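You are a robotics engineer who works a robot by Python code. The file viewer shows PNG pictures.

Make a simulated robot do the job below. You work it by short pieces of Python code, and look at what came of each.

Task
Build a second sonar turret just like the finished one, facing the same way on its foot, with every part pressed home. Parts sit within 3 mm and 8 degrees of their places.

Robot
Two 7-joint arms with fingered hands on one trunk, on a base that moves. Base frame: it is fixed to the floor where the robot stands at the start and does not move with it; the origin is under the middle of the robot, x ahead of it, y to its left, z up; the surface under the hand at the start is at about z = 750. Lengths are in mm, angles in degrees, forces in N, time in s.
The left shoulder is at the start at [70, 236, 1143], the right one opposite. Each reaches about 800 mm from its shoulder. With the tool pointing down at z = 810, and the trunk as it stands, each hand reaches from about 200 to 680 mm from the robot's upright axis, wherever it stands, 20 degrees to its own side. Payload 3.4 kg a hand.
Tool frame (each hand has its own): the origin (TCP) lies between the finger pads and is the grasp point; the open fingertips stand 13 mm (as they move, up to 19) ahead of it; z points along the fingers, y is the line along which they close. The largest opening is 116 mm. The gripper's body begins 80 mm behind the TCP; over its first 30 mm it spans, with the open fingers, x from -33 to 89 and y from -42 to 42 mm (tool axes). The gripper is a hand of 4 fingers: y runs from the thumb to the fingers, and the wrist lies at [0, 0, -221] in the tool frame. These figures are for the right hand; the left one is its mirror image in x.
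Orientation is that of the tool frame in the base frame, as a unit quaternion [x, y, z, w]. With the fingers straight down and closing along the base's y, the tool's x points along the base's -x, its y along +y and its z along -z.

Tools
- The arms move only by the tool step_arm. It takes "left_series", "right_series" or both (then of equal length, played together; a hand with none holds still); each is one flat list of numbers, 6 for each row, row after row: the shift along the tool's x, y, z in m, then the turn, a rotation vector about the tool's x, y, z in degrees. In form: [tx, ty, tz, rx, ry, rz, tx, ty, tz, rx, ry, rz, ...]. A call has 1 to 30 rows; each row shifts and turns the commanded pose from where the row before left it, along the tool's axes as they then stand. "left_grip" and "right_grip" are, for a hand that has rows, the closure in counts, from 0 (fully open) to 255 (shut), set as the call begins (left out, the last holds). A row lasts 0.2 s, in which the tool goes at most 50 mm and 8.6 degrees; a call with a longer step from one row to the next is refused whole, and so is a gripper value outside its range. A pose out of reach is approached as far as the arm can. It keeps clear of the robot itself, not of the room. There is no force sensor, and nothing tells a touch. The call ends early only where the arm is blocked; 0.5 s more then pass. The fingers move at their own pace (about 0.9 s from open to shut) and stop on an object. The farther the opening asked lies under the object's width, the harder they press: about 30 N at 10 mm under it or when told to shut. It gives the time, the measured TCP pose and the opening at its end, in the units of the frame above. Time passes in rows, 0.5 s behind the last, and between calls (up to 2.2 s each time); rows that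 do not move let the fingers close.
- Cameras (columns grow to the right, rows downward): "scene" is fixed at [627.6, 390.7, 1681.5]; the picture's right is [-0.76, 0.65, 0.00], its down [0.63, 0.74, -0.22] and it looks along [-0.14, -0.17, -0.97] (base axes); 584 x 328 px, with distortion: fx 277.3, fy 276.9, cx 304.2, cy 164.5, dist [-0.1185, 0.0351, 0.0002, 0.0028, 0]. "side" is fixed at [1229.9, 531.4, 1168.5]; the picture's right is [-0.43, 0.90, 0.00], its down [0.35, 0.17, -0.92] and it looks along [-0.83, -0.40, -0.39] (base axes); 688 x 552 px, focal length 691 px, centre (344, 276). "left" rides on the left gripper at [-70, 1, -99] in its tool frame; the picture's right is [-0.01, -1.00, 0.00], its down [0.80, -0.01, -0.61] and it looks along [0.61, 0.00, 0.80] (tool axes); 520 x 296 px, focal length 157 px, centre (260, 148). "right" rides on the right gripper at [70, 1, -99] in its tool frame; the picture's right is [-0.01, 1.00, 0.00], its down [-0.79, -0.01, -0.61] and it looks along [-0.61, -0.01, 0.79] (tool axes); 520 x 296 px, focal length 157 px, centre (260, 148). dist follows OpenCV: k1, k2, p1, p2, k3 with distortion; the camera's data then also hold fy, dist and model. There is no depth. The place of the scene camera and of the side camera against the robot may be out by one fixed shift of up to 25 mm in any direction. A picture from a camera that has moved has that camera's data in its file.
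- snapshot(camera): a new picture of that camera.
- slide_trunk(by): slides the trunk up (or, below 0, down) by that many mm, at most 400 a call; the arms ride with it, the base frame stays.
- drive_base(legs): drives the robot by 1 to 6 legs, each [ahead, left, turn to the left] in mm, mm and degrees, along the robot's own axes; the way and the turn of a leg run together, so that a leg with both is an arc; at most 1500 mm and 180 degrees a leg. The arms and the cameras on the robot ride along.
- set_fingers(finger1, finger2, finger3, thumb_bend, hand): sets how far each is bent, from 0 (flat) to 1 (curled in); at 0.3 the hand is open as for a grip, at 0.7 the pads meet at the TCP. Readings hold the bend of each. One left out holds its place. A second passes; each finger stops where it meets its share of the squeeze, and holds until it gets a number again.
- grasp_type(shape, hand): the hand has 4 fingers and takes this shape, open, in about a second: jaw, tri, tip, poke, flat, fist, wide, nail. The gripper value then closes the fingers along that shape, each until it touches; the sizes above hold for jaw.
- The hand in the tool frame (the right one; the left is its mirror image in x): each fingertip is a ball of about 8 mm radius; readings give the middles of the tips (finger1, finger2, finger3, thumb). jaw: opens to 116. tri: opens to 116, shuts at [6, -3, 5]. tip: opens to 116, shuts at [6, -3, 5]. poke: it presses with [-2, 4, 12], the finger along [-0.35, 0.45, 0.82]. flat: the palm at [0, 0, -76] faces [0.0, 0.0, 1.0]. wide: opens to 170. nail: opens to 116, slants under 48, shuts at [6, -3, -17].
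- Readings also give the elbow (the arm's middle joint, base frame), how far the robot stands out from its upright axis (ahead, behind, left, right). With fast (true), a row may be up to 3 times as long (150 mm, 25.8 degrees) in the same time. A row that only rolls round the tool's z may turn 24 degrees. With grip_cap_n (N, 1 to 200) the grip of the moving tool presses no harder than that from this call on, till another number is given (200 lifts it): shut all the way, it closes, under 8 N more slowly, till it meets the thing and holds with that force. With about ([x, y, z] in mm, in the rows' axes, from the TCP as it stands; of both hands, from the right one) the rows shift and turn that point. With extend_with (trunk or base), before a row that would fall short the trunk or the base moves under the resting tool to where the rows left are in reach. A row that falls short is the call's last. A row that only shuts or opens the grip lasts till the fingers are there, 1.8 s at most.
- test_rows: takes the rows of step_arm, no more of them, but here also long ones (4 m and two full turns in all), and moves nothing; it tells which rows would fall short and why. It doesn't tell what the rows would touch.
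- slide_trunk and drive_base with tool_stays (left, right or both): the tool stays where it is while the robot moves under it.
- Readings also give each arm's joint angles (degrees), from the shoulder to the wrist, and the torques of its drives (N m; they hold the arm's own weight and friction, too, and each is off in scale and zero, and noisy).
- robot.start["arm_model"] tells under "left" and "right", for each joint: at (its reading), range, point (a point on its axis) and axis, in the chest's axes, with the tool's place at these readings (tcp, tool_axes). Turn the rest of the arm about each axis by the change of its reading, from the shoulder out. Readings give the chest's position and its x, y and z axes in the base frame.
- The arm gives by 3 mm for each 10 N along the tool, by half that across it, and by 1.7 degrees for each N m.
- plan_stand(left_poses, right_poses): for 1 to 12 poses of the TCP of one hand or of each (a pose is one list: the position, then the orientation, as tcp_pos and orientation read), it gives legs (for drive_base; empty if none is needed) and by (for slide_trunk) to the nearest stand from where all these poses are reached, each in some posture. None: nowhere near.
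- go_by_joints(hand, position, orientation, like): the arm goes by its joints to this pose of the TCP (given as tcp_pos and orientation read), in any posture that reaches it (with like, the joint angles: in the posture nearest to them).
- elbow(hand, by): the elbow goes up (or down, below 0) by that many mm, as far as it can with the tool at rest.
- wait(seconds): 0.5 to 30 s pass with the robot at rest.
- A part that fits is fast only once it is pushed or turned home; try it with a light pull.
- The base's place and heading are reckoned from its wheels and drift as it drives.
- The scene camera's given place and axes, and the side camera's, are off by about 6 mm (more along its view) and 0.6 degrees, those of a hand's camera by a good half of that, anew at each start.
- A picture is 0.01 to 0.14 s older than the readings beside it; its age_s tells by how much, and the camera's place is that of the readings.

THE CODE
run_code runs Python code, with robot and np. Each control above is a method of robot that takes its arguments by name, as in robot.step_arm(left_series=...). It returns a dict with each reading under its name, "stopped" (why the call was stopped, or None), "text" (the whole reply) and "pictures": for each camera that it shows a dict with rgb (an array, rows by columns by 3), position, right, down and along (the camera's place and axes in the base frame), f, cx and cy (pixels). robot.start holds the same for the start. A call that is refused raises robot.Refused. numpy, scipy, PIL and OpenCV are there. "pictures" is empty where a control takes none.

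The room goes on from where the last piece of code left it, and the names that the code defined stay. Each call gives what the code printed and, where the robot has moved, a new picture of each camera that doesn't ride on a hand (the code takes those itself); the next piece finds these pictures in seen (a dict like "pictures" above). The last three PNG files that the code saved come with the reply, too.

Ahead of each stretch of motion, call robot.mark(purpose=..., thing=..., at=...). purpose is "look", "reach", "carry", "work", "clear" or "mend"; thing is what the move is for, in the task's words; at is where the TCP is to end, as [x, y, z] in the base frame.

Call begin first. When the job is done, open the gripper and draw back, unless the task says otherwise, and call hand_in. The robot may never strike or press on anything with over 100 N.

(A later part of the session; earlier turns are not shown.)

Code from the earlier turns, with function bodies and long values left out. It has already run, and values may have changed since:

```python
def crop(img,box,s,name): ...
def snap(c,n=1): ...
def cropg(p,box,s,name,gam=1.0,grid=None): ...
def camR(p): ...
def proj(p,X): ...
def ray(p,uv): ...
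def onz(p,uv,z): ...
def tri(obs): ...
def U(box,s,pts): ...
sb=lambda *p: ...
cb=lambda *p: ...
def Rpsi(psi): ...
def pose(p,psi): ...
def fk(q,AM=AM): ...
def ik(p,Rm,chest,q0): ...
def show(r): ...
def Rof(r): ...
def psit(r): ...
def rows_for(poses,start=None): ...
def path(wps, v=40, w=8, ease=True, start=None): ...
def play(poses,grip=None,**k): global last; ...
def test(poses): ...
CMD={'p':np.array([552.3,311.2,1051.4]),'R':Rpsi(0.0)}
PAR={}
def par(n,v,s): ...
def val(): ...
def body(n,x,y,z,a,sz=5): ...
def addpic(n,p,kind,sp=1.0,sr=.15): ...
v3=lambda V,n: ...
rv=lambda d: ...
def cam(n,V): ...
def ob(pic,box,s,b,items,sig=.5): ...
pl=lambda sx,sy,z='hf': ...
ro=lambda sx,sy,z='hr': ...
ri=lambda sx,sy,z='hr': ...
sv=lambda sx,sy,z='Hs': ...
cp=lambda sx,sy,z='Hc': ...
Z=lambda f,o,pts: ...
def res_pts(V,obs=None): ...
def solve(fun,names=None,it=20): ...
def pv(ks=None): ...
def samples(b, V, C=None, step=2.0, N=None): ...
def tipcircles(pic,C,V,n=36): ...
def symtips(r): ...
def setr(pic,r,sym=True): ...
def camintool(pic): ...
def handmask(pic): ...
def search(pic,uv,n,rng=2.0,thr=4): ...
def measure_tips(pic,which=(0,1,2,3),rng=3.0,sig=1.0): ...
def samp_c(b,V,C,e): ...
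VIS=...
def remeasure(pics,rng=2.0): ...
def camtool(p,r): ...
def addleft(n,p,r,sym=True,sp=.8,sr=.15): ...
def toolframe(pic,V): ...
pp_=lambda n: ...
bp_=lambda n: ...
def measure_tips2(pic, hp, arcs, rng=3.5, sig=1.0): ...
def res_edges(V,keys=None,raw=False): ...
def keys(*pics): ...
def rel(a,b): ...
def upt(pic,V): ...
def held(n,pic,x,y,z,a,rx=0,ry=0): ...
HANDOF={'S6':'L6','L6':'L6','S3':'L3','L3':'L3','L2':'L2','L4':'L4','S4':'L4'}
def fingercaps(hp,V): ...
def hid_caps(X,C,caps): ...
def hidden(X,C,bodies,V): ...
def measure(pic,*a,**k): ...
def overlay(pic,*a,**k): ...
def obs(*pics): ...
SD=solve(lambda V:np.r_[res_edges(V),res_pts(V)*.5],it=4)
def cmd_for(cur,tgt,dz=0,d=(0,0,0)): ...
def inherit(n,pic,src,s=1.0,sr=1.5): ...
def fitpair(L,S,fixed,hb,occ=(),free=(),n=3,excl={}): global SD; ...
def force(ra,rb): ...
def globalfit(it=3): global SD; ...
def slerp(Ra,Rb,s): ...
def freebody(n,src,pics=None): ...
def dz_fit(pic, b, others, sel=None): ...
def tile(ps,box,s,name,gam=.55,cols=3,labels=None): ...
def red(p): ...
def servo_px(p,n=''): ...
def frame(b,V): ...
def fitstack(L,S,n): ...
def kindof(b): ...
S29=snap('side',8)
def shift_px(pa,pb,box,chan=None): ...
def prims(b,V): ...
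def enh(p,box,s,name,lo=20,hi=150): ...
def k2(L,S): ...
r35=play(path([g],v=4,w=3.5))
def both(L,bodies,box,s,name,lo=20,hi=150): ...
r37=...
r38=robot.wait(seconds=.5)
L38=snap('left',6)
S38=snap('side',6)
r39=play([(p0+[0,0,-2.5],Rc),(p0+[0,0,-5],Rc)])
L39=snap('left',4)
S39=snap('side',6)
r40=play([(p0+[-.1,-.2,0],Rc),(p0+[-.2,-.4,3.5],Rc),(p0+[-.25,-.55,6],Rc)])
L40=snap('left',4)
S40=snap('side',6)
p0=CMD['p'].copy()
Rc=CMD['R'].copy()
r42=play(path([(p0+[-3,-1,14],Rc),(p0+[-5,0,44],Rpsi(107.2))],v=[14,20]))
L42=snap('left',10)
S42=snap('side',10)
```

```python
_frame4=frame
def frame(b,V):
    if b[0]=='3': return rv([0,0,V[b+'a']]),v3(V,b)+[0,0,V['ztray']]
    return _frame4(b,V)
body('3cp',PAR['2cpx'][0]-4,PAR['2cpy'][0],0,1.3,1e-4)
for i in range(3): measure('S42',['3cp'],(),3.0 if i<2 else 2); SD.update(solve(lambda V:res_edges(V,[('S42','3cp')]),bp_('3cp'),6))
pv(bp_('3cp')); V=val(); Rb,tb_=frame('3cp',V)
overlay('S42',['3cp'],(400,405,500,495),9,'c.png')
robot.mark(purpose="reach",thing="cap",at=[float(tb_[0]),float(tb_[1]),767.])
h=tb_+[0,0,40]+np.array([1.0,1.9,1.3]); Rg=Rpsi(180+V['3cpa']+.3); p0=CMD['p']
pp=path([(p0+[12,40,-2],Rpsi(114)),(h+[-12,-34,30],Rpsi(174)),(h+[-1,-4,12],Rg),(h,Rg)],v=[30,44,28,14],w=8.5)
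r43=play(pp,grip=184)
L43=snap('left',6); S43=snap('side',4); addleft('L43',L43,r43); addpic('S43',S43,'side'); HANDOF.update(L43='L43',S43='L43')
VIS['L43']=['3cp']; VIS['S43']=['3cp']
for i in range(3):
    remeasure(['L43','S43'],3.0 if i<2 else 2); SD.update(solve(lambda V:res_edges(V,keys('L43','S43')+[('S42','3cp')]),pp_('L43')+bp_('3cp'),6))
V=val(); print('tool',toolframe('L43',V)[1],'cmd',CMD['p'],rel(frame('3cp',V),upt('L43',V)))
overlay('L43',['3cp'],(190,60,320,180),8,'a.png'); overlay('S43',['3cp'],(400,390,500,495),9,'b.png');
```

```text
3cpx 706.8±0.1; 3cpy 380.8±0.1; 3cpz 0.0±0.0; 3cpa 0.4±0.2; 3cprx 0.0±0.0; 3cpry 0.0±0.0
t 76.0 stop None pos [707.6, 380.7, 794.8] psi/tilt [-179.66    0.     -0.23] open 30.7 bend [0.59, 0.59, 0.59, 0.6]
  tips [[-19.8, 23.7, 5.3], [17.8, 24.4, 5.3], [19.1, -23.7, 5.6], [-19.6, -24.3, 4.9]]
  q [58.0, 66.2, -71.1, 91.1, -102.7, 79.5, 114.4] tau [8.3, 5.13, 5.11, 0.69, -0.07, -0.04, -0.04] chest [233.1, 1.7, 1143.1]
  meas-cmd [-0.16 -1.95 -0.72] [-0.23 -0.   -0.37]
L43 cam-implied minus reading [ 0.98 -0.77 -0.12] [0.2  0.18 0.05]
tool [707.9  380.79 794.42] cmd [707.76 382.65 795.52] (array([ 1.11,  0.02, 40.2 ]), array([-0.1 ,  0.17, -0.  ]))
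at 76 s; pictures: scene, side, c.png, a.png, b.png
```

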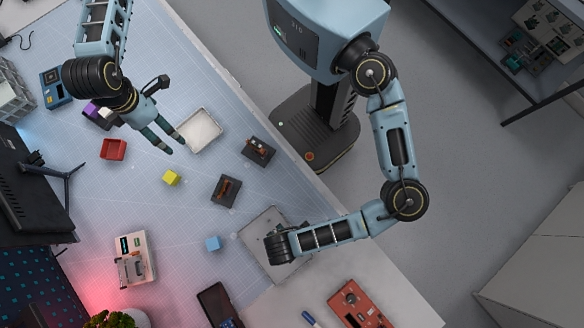

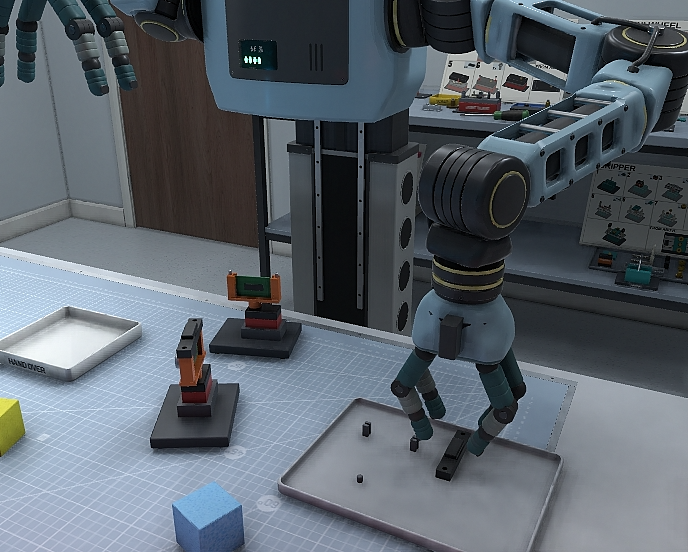

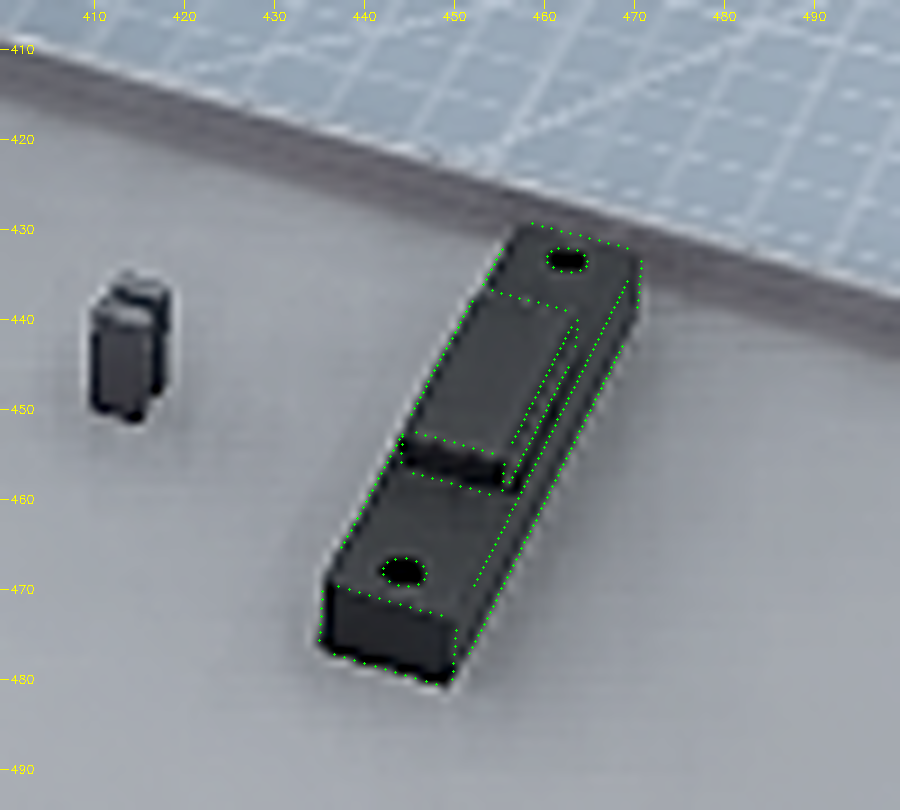

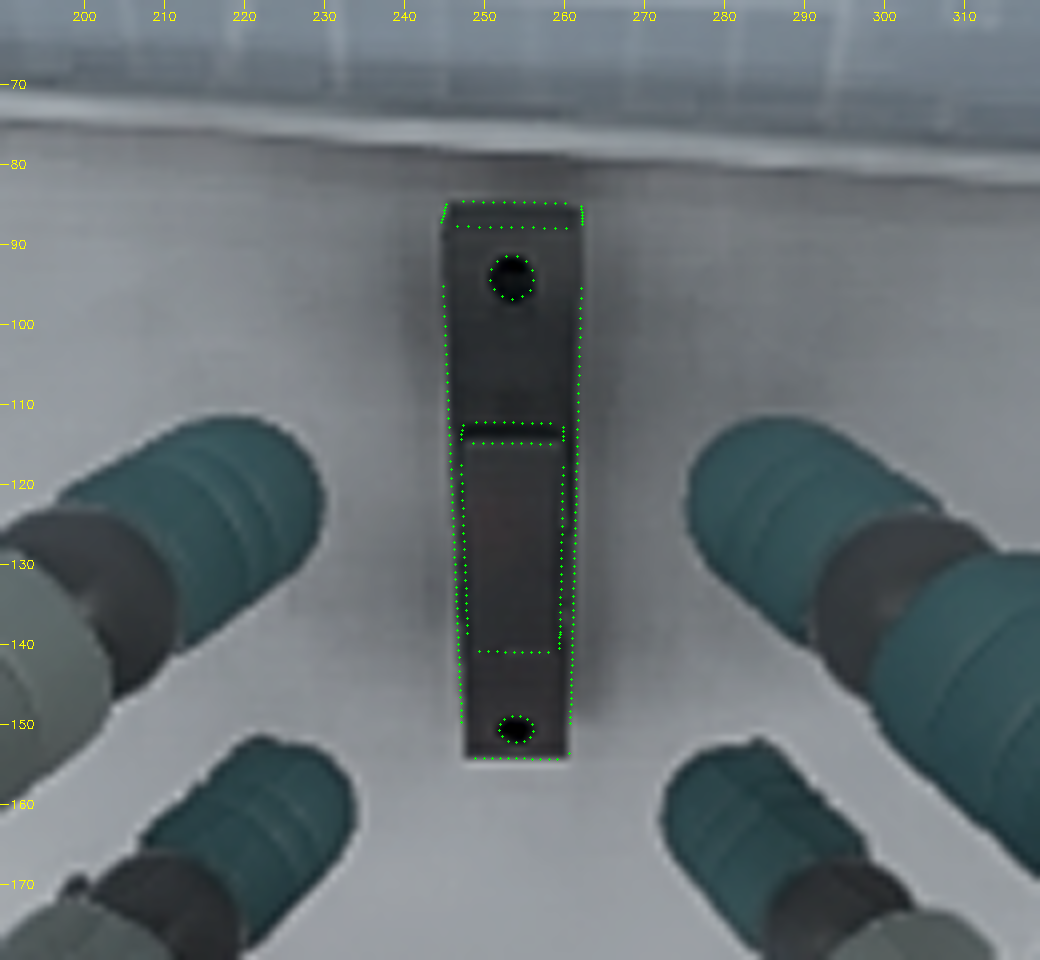

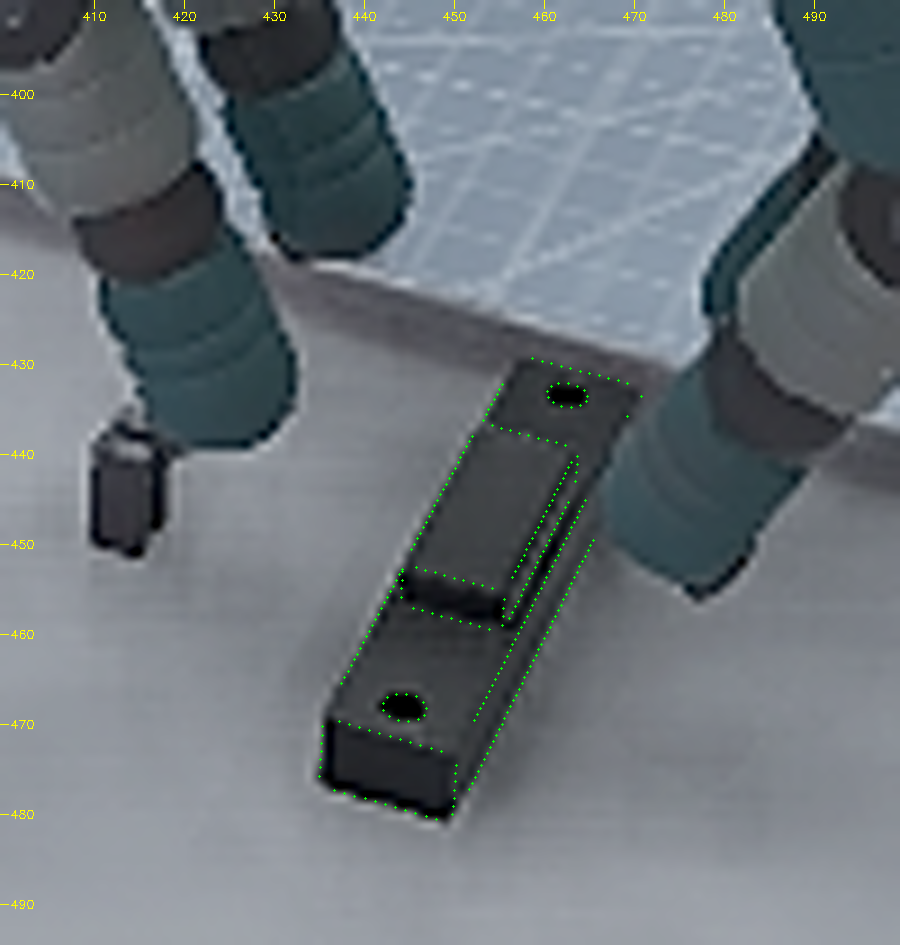

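```python
V=val(); cur=upt('L43',V); tg=frame('3cp',V)
g=[cmd_for(cur,tg,z) for z in(34,25,18,14.5,12.8)]
r44=play(g); print(force(r43,r44)); S44=snap('side',3)
r45=play([cmd_for(cur,tg,12.8)[:0] or (CMD['p']+[0,0,-.6],CMD['R']),(CMD['p']+[0,0,-1.0],CMD['R']),(CMD['p']+[0,0,-1.0],CMD['R'])],grip=255,grip_cap_n=10); print(force(r43,r45))
L45=snap('left',6); S45=snap('side',4); addleft('L45',L45,r45,False); addpic('S45',S45,'side')
overlay('L45',['3cp'],(190,70,320,200),8,'a.png'); overlay('S45',['3cp'],(400,400,500,495),9,'b.png'); overlay('S45',[],(400,400,500,495),9,None); cropg(S44,(400,400,500,495),9,'c.png',.7);
```

```text
t 77.2 stop None pos [705.6, 382.0, 768.0] psi/tilt [-179.66    0.11   -0.11] open 30.6 bend [0.59, 0.59, 0.59, 0.6]
  tips [[-19.8, 23.7, 5.3], [17.8, 24.4, 5.3], [19.1, -23.7, 5.6], [-19.6, -24.3, 4.9]]
  q [55.6, 64.8, -72.1, 89.0, -104.2, 76.2, 114.1] tau [6.97, 3.95, 4.35, 0.39, 0.08, -0.14, -0.01] chest [233.0, 1.6, 1143.2]
  meas-cmd [-1.05 -0.63 -0.11] [-0.21  0.05 -0.37]
[-3.5   0.75  4.36  0.01 -0.74 -0.03]
t 78.4 stop None pos [705.5, 382.3, 767.7] psi/tilt [-179.77    0.11    0.11] open 9.4 bend [0.66, 0.66, 0.67, 0.67]
  tips [[-18.8, 14.0, 3.4], [19.5, 14.0, 4.7], [19.1, -11.2, 5.5], [-18.7, -12.8, 5.2]]
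  q [55.6, 64.8, -72.1, 88.8, -104.3, 76.1, 114.1] tau [5.77, 3.51, 3.36, 0.61, 0.42, -0.37, -0.1] chest [233.1, 1.3, 1141.9]
  meas-cmd [-1.15 -0.33  0.59] [ 0.02  0.06 -0.48]
[-1.98  0.94  7.18  0.39 -0.33  0.06]
L45 cam-implied minus reading [ 0.2  -1.33 -0.54] [0.   0.23 0.07]
at 78 s; pictures: scene, side, a.png, b.png, c.png
```

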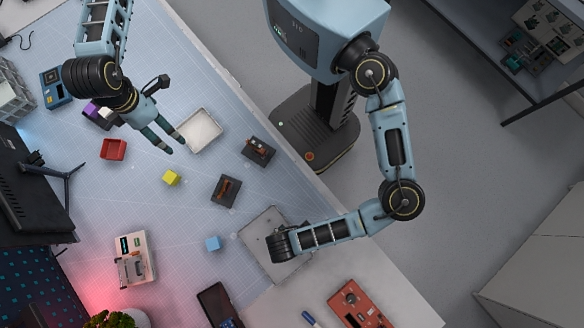

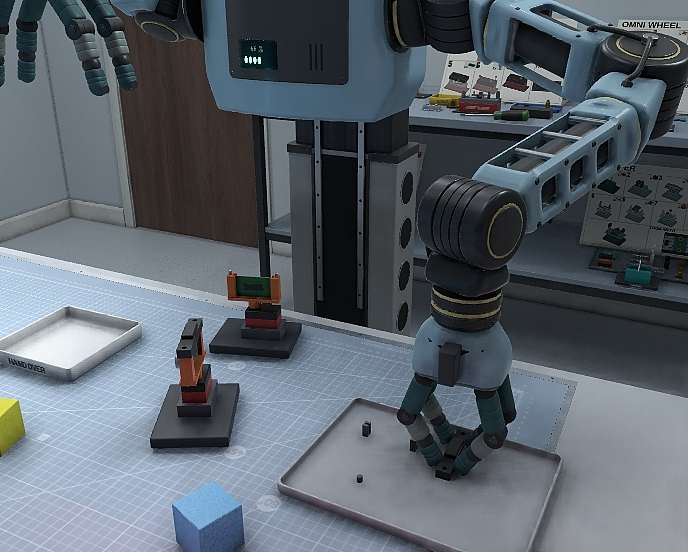

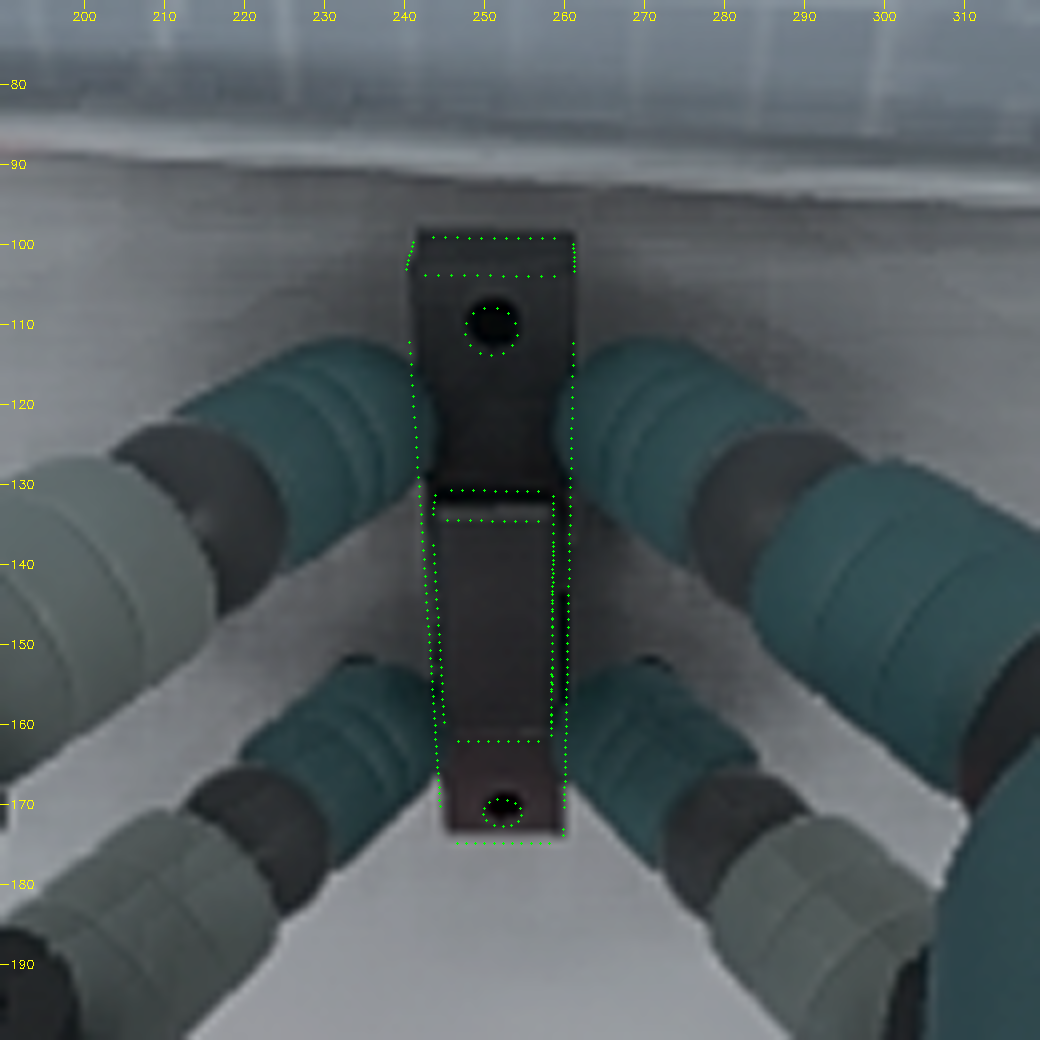

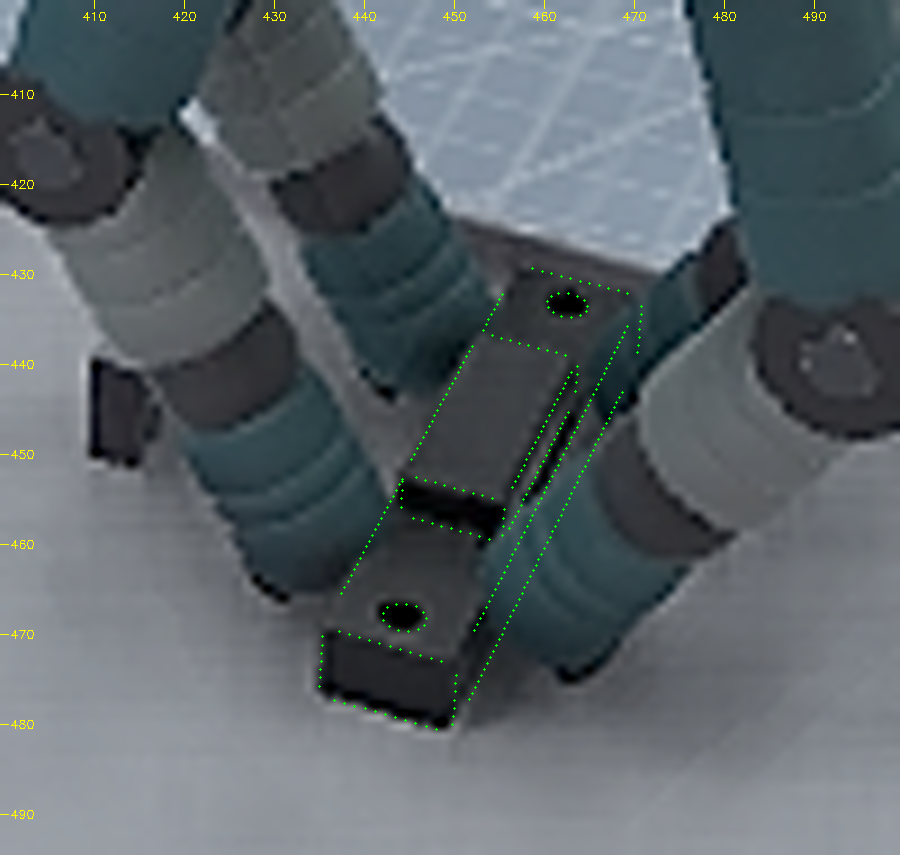

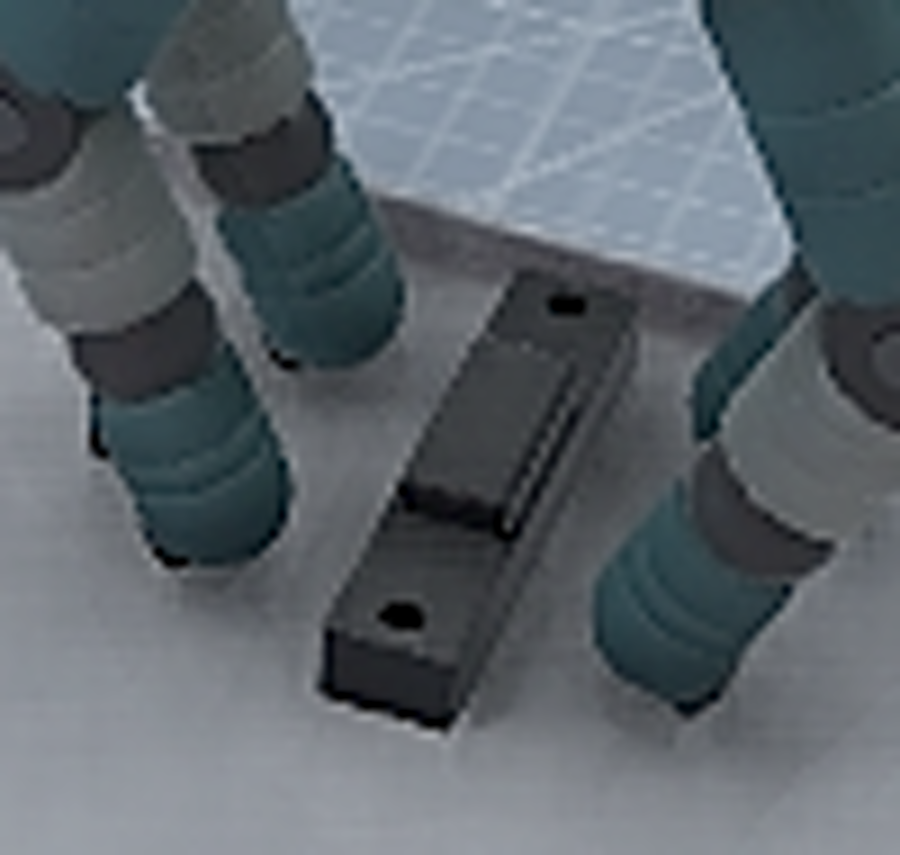

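```python
V=val(); Rs,ts=frame('Ncp',V); print(ts)
robot.mark(purpose="carry",thing="cap onto the bracket's pins",at=[float(ts[0]),float(ts[1]),float(ts[2]+14)])
p0=CMD['p'].copy(); Rc=CMD['R'].copy()
r46=play([(p0+[0,0,d],Rc) for d in(4,11,20,30)])
L46=snap('left',6); S46=snap('side',4); addleft('L46',L46,r46,False); addpic('S46',S46,'side')
held('h46cp','L46',0,-.5,-14,0,0,0); fitpair('L46','S46',[],['h46cp'])
overlay('L46',['h46cp'],(205,85,300,190),9,'a.png'); overlay('S46',['h46cp'],(410,380,500,470),10,'b.png');
```

```text
[586.09  85.49 843.26]
t 79.9 stop None pos [705.3, 380.9, 795.8] psi/tilt [-179.77    0.     -0.11] open 10.1 bend [0.67, 0.66, 0.68, 0.67]
  tips [[-18.9, 12.6, 3.9], [19.5, 12.7, 4.2], [18.2, -11.0, 3.2], [-18.8, -12.2, 5.2]]
  q [57.5, 66.6, -70.5, 91.7, -102.9, 79.6, 114.5] tau [8.56, 4.31, 5.39, 0.42, 0.07, 0.14, -0.1] chest [234.5, 2.0, 1143.3]
  meas-cmd [-1.35 -1.73 -1.31] [-0.21  0.17 -0.48]
L46 cam-implied minus reading [ 1.39  0.24 -0.39] [0.1  0.23 0.15]
L46tx -0.1±0.7; L46ty -0.1±0.4; L46tz 0.2±0.6; L46rx 0.0±0.1; L46ry 0.0±0.1; L46rz 0.1±0.1; h46cpx 0.7±0.2; h46cpy -0.8±0.2; h46cpz -13.4±0.4; h46cpa 0.0±0.2; h46cprx -1.7±0.9; h46cpry -0.2±0.3
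tool [705.87 381.07 795.74] cmd [706.65 382.63 797.11] rms {('L46', 'h46cp'): 0.75, ('S46', 'h46cp'): 0.42}
at 80 s; pictures: scene, side, a.png, b.png
```

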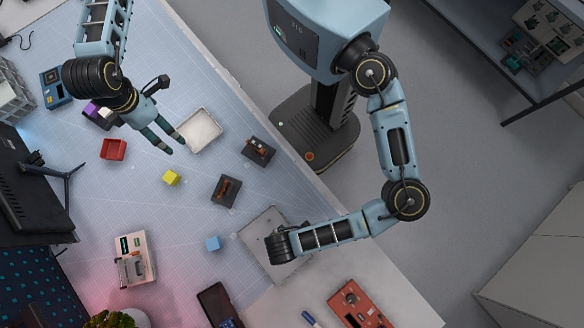

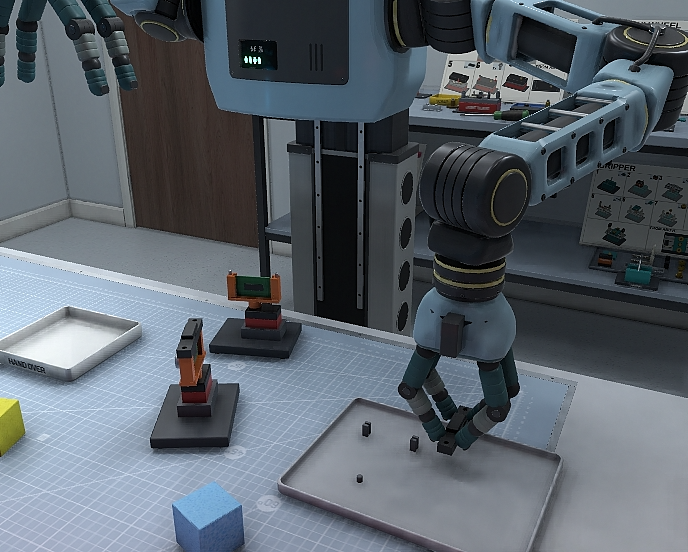

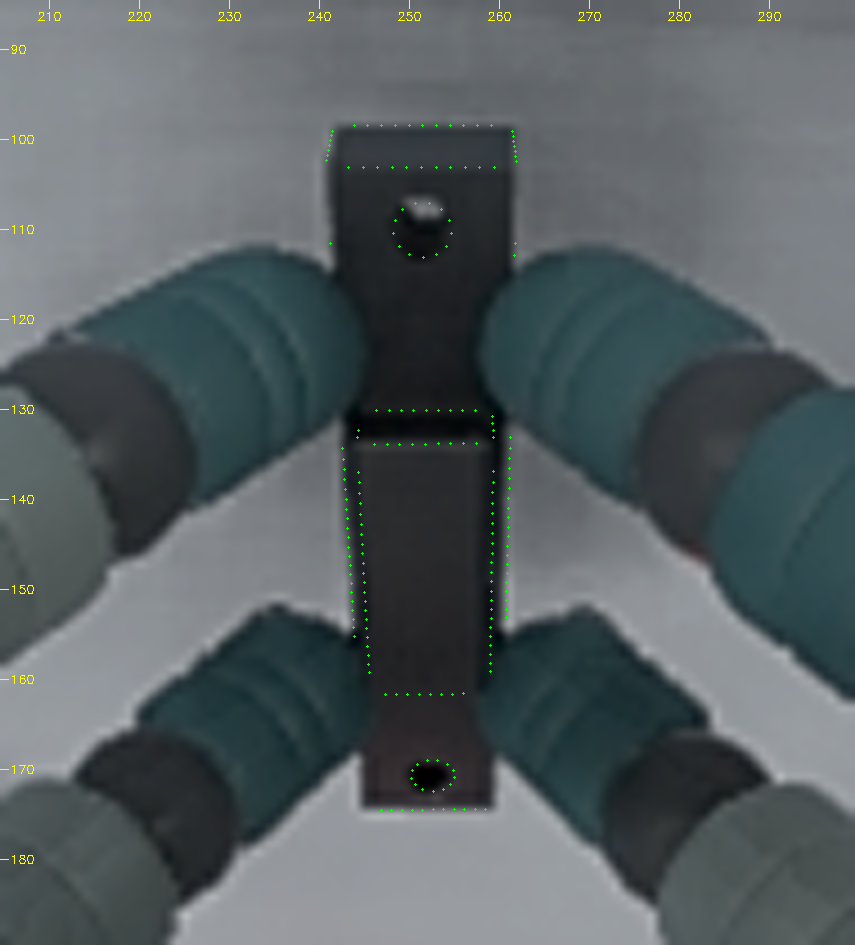

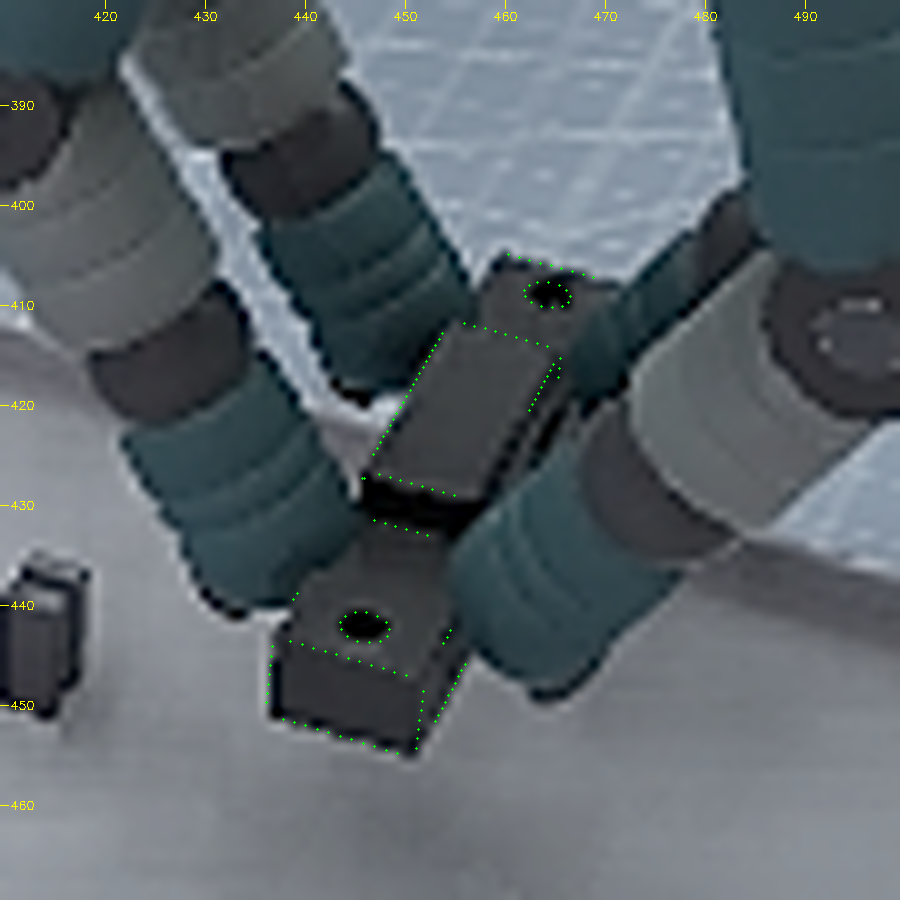

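```python
V=val(); cur=frame('h46cp',V); cur=(cur[0]@rv([.7,0,0]),cur[1]); tg=frame('Ncp',V)
h=cmd_for(cur,tg,10); h=(h[0]+[.9,.3,-1.2],h[1]); p0,Ra=CMD['p'],CMD['R']; print(h[0])
pp=path([(p0+[-6,-14,34],slerp(Ra,h[1],.08)),(p0+[-36,-84,84],slerp(Ra,h[1],.35)),(h[0]+[12,30,24],slerp(Ra,h[1],.93)),(h[0]+[1,3,12],h[1]),h],v=[24,38,40,24,10]); test(pp)
r47=play(pp)
L47=snap('left',8); S47=snap('side',8); addleft('L47',L47,r47,False); addpic('S47',S47,'side')
inherit('h47cp','L47','h46cp',1.5,2); fitpair('L47','S47',['N','Nsv','Nbr','Nbd'],['h47cp']); V=val()
print('cap rel. seat',rel(frame('Ncp',V),frame('h47cp',V)))
both('L47',['N','Nsv','Nbr','Nbd','h47cp'],(222,62,284,182),9,'a.png',10,130); overlay('S47',['Nsv','Nbr','Nbd','h47cp'],(216,240,290,310),14,'b.png');
```

```text
[589.06  86.31 866.88]
13 every row is in reach
left fingertips at the last pose, as now bent (base frame): [[569.0, 99.0, 862.0], [580.0, 62.0, 862.0], [603.0, 69.0, 863.0], [593.0, 106.0, 863.0]]
t 82.9 stop None pos [587.1, 84.8, 868.0] psi/tilt [107.4    1.05   0.08] open 10.1 bend [0.67, 0.66, 0.68, 0.67]
  tips [[-18.9, 12.6, 3.9], [19.5, 12.7, 4.2], [18.2, -11.0, 3.2], [-18.8, -12.2, 5.2]]
  q [65.6, 37.6, -77.4, 124.2, -108.8, 98.3, 100.6] tau [7.97, 1.05, 4.67, 1.19, -0.08, -0.07, -0.04] chest [234.0, 0.8, 1144.7]
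  meas-cmd [-1.96 -1.51  1.12] [-0.15  0.01 -0.17]
L47 cam-implied minus reading [-0.39  1.08 -0.7 ] [ 0.12 -0.06  0.02]
L47tx 0.5±0.3; L47ty -0.1±0.3; L47tz -0.5±0.3; L47rx -0.0±0.1; L47ry -0.1±0.1; L47rz -0.0±0.1; h47cpx 0.6±0.2; h47cpy -0.8±0.2; h47cpz -13.2±0.3; h47cpa -0.3±0.3; h47cprx 0.2±1.2; h47cpry -0.0±0.4
tool [587.52  85.17 867.21] cmd [589.06  86.31 866.88] rms {('L47', 'N'): 0.59, ('L47', 'Nsv'): 0.56, ('L47', 'Nbr'): 0.51, ('L47', 'Nbd'): 0.42, ('L47', 'h47cp'): 0.69, ('S47', 'h47cp'): 0.53}
cap rel. seat (array([ 1.38,  0.74, 10.76]), array([ 1.32, -0.26, -0.15]))
at 83 s; pictures: scene, side, a.png, b.png
```

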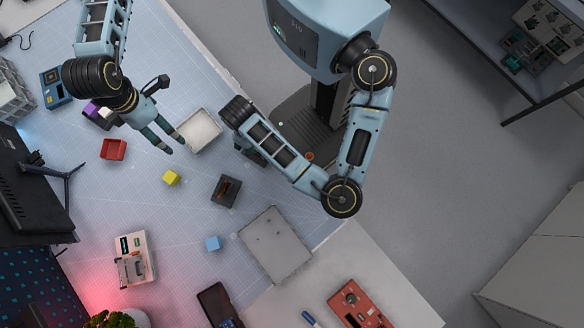

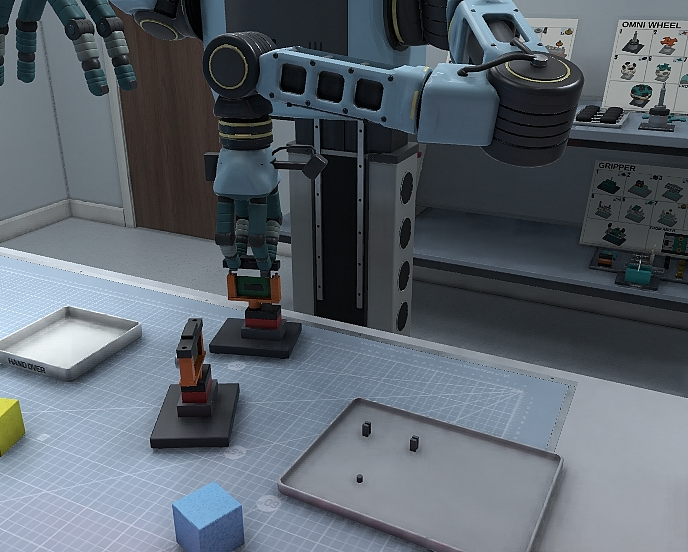

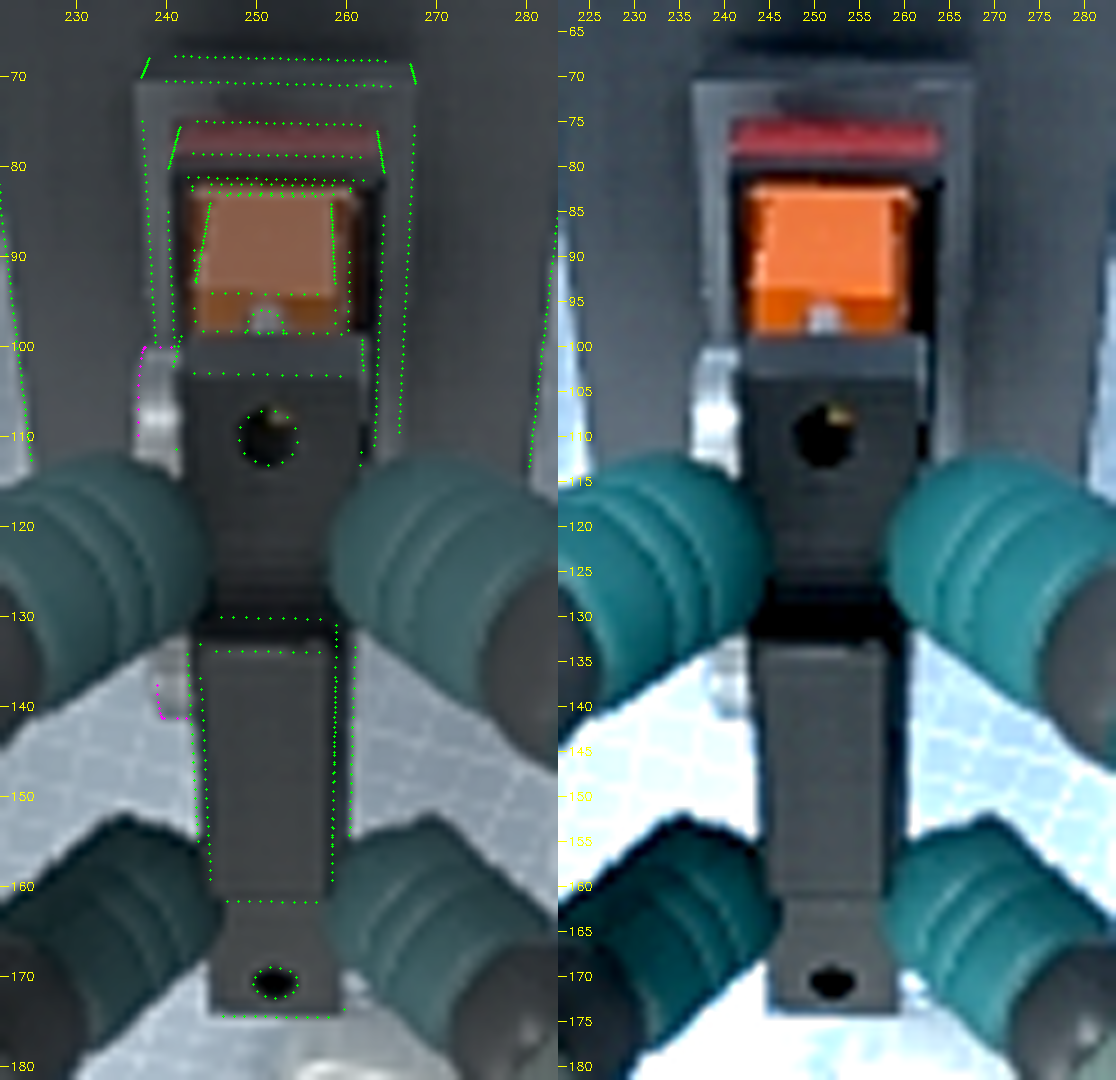

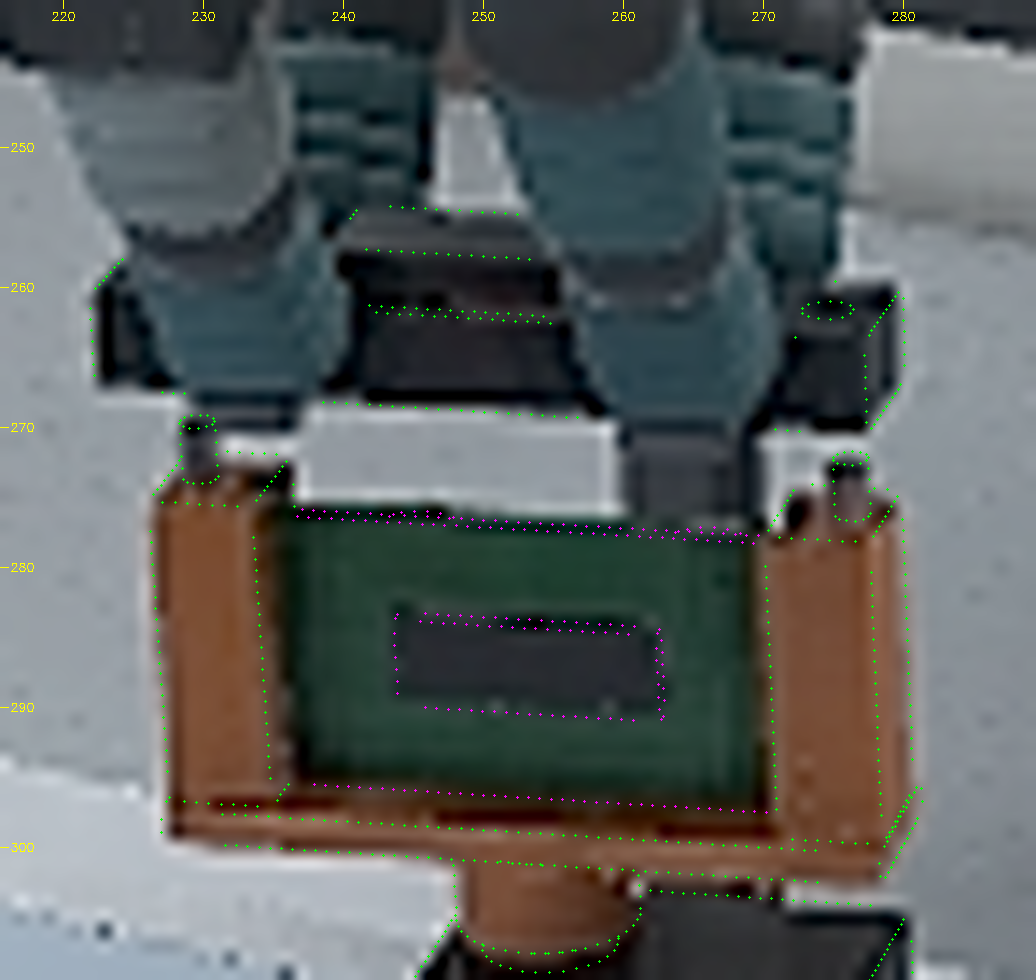

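```python
V=val(); cur=frame('h47cp',V); cur=(cur[0]@rv([-.7,0,0]),cur[1]); tg=frame('Ncp',V)
r48=play([cmd_for(cur,tg,z,(0,.1,0)) for z in(8.5,6.8,5,3.5,2)]); print(force(r47,r48))
L48=snap('left',8); S48=snap('side',8); addleft('L48',L48,r48,False); addpic('S48',S48,'side')
inherit('h48cp','L48','h47cp',1.5,2); fitpair('L48','S48',['N','Nsv','Nbr','Nbd'],['h48cp']); V=val()
print('cap rel. seat',rel(frame('Ncp',V),frame('h48cp',V))); servo_px(S42); servo_px(S48)
both('L48',['N','Nsv','Nbr','Nbd','h48cp'],(222,62,284,182),9,'a.png',10,130); overlay('S48',['Nsv','Nbr','Nbd','h48cp'],(216,240,290,310),14,'b.png');
```

```text
t 84.2 stop None pos [586.6, 85.6, 858.0] psi/tilt [107.41   0.39   0.14] open 10.1 bend [0.67, 0.66, 0.68, 0.67]
  tips [[-18.9, 12.6, 3.9], [19.5, 12.7, 4.2], [18.2, -11.0, 3.2], [-18.8, -12.2, 5.2]]
  q [64.7, 37.7, -78.1, 123.4, -109.4, 97.4, 99.9] tau [7.98, 0.91, 4.71, 0.96, -0.08, -0.09, -0.09] chest [234.0, 0.8, 1144.7]
  meas-cmd [-1.59 -1.84 -0.11] [-0.16  0.   -0.31]
[-1.11  0.87  0.16 -0.17 -0.24  0.05]
L48 cam-implied minus reading [-0.72 -0.26 -2.14] [ 0.01  0.02 -0.09]
L48tx 0.5±0.3; L48ty 0.2±0.3; L48tz 0.4±0.3; L48rx -0.1±0.1; L48ry 0.0±0.1; L48rz 0.1±0.1; h48cpx 0.4±0.2; h48cpy -1.1±0.2; h48cpz -12.9±0.3; h48cpa -0.5±0.3; h48cprx -3.2±1.1; h48cpry -0.3±0.3
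tool [586.81  85.5  857.44] cmd [588.19  87.44 858.11] rms {('L48', 'N'): 0.64, ('L48', 'Nsv'): 0.62, ('L48', 'Nbr'): 0.77, ('L48', 'Nbd'): 0.37, ('L48', 'h48cp'): 0.81, ('S48', 'h48cp'): 0.59}
cap rel. seat (array([ 0.64, -0.34,  1.32]), array([-2.85, -0.38, -0.31]))
 top 318.28 318.91 319.52 left 245.69 244.94 right 281.17
 top 318.43 319.02 319.56 left 245.65 244.91 right 281.12
at 84 s; pictures: scene, side, a.png, b.png
```

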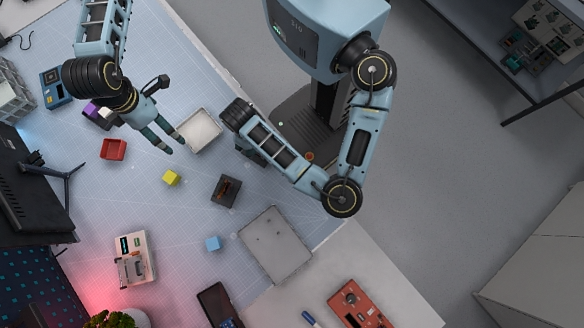

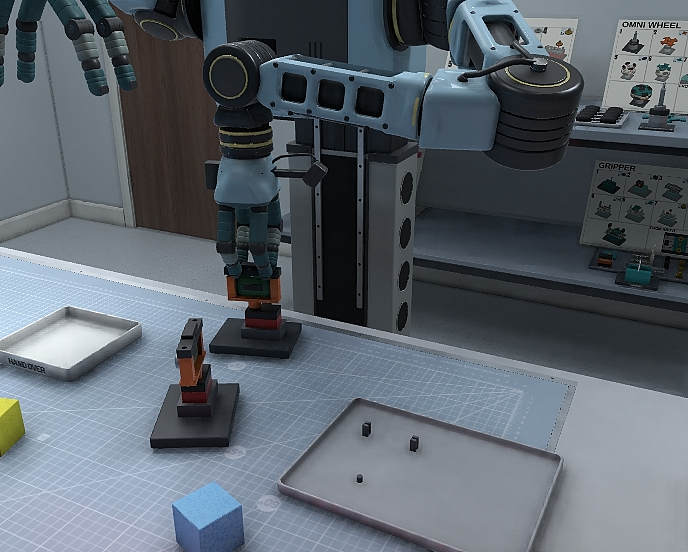

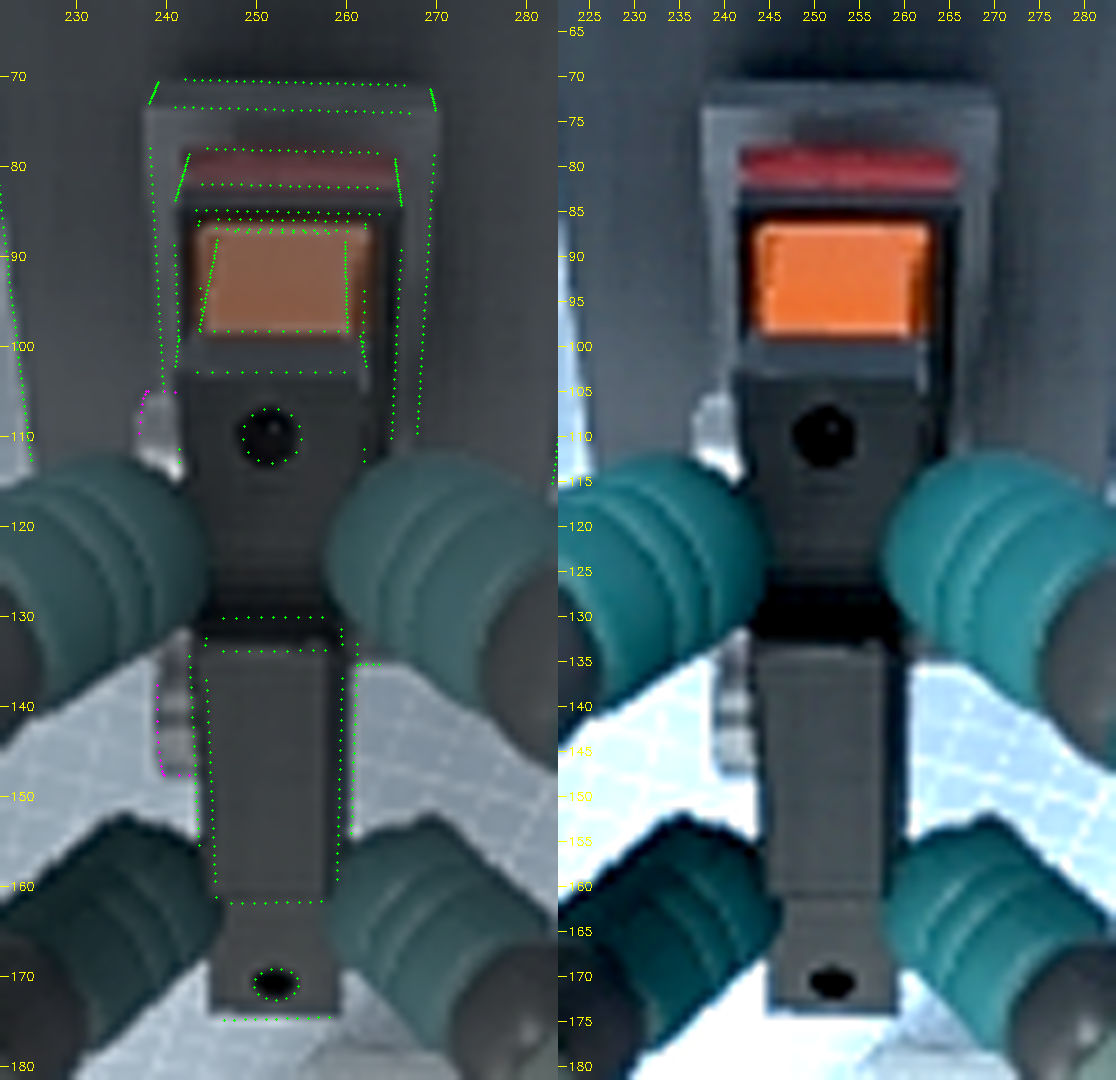

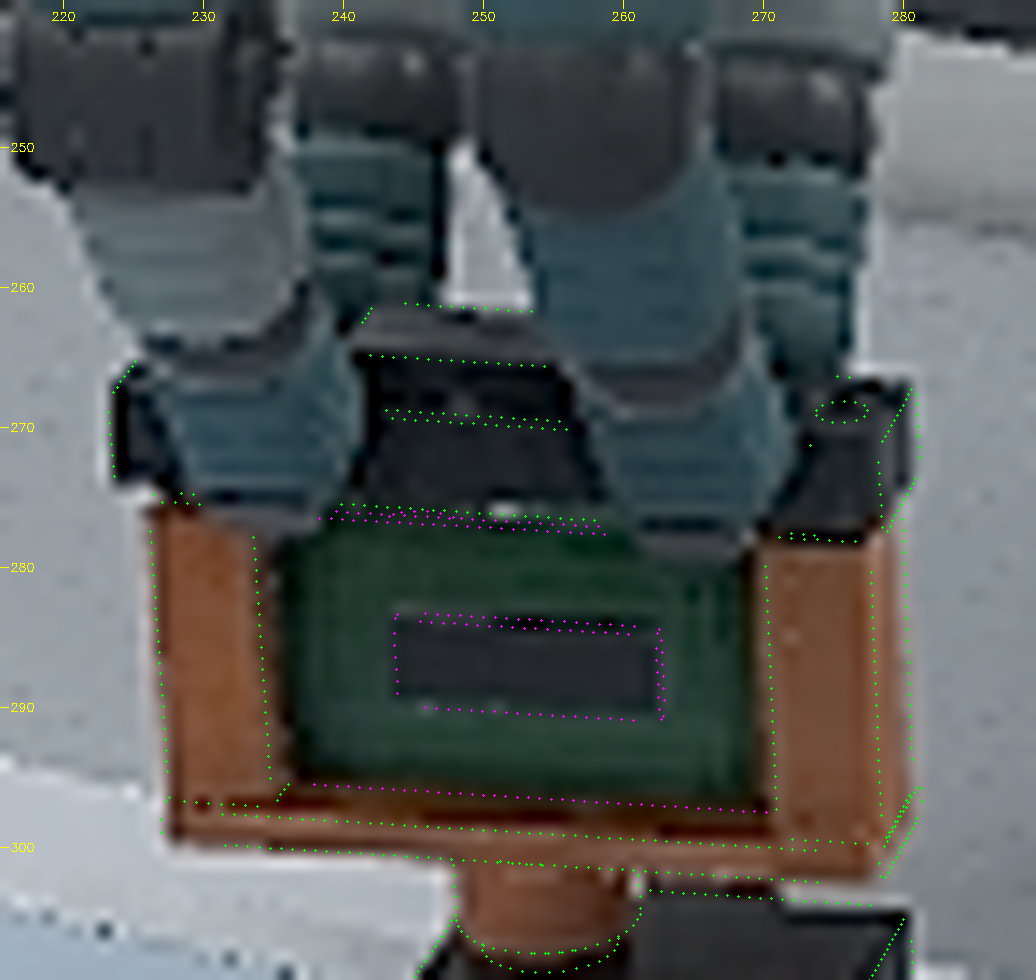

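```python
robot.mark(purpose="work",thing="press the cap home",at=[586.8,85.8,855.8])
p0=CMD['p'].copy(); Rc=CMD['R'].copy()
r49=play([(p0+[0,.2,-2],Rc),(p0+[.1,.45,-5],Rc),(p0+[.2,.7,-8],Rc),(p0+[.3,.95,-11],Rc)]); print(force(r47,r49))
L49=snap('left',8); S49=snap('side',8); addleft('L49',L49,r49,False); addpic('S49',S49,'side')
inherit('h49cp','L49','h47cp',2.5,2); fitpair('L49','S49',['N','Nsv','Nbr','Nbd'],['h49cp']); V=val()
print('cap rel. seat',rel(frame('Ncp',V),frame('h49cp',V))); servo_px(S49)
both('L49',['N','Nsv','Nbr','Nbd','Ncp'],(222,62,284,182),9,'a.png',10,130); overlay('S49',['Nsv','Nbr','Nbd','Ncp'],(216,240,290,330),12,'b.png');
```

```text
t 85.2 stop None pos [586.4, 86.3, 852.5] psi/tilt [107.41   0.48   0.07] open 10.4 bend [0.67, 0.67, 0.68, 0.67]
  tips [[-18.9, 12.6, 3.9], [19.5, 12.7, 4.2], [18.2, -11.0, 3.2], [-18.8, -12.2, 5.2]]
  q [64.2, 37.8, -78.5, 123.2, -110.1, 96.8, 99.6] tau [2.88, 1.94, -0.46, -0.47, 0.1, -0.27, -0.1] chest [231.4, 0.4, 1145.7]
  meas-cmd [-2.09 -2.09  5.39] [-0.22 -0.09 -0.31]
[ 0.27  0.37 17.97  0.13 -0.04  0.06]
L49 cam-implied minus reading [ 0.17 -1.22  1.97] [0.02 0.01 0.  ]
L49tx 0.3±0.3; L49ty 0.4±0.3; L49tz 0.1±0.3; L49rx -0.2±0.1; L49ry 0.1±0.1; L49rz 0.0±0.1; h49cpx 0.2±0.2; h49cpy -0.9±0.2; h49cpz -11.1±0.3; h49cpa -0.5±0.3; h49cprx -2.9±1.1; h49cpry 0.4±0.3
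tool [586.61  85.68 853.83] cmd [588.49  88.39 847.11] rms {('L49', 'N'): 0.67, ('L49', 'Nsv'): 0.67, ('L49', 'Nbr'): 0.77, ('L49', 'Nbd'): 0.36, ('L49', 'h49cp'): 0.78, ('S49', 'h49cp'): 0.58}
cap rel. seat (array([ 0.22, -0.28, -0.53]), array([-2.59,  0.14, -0.33]))
 top 318.23 319.01 319.58 left 245.6 244.91 right 281.1
at 85 s; pictures: scene, side, a.png, b.png
```

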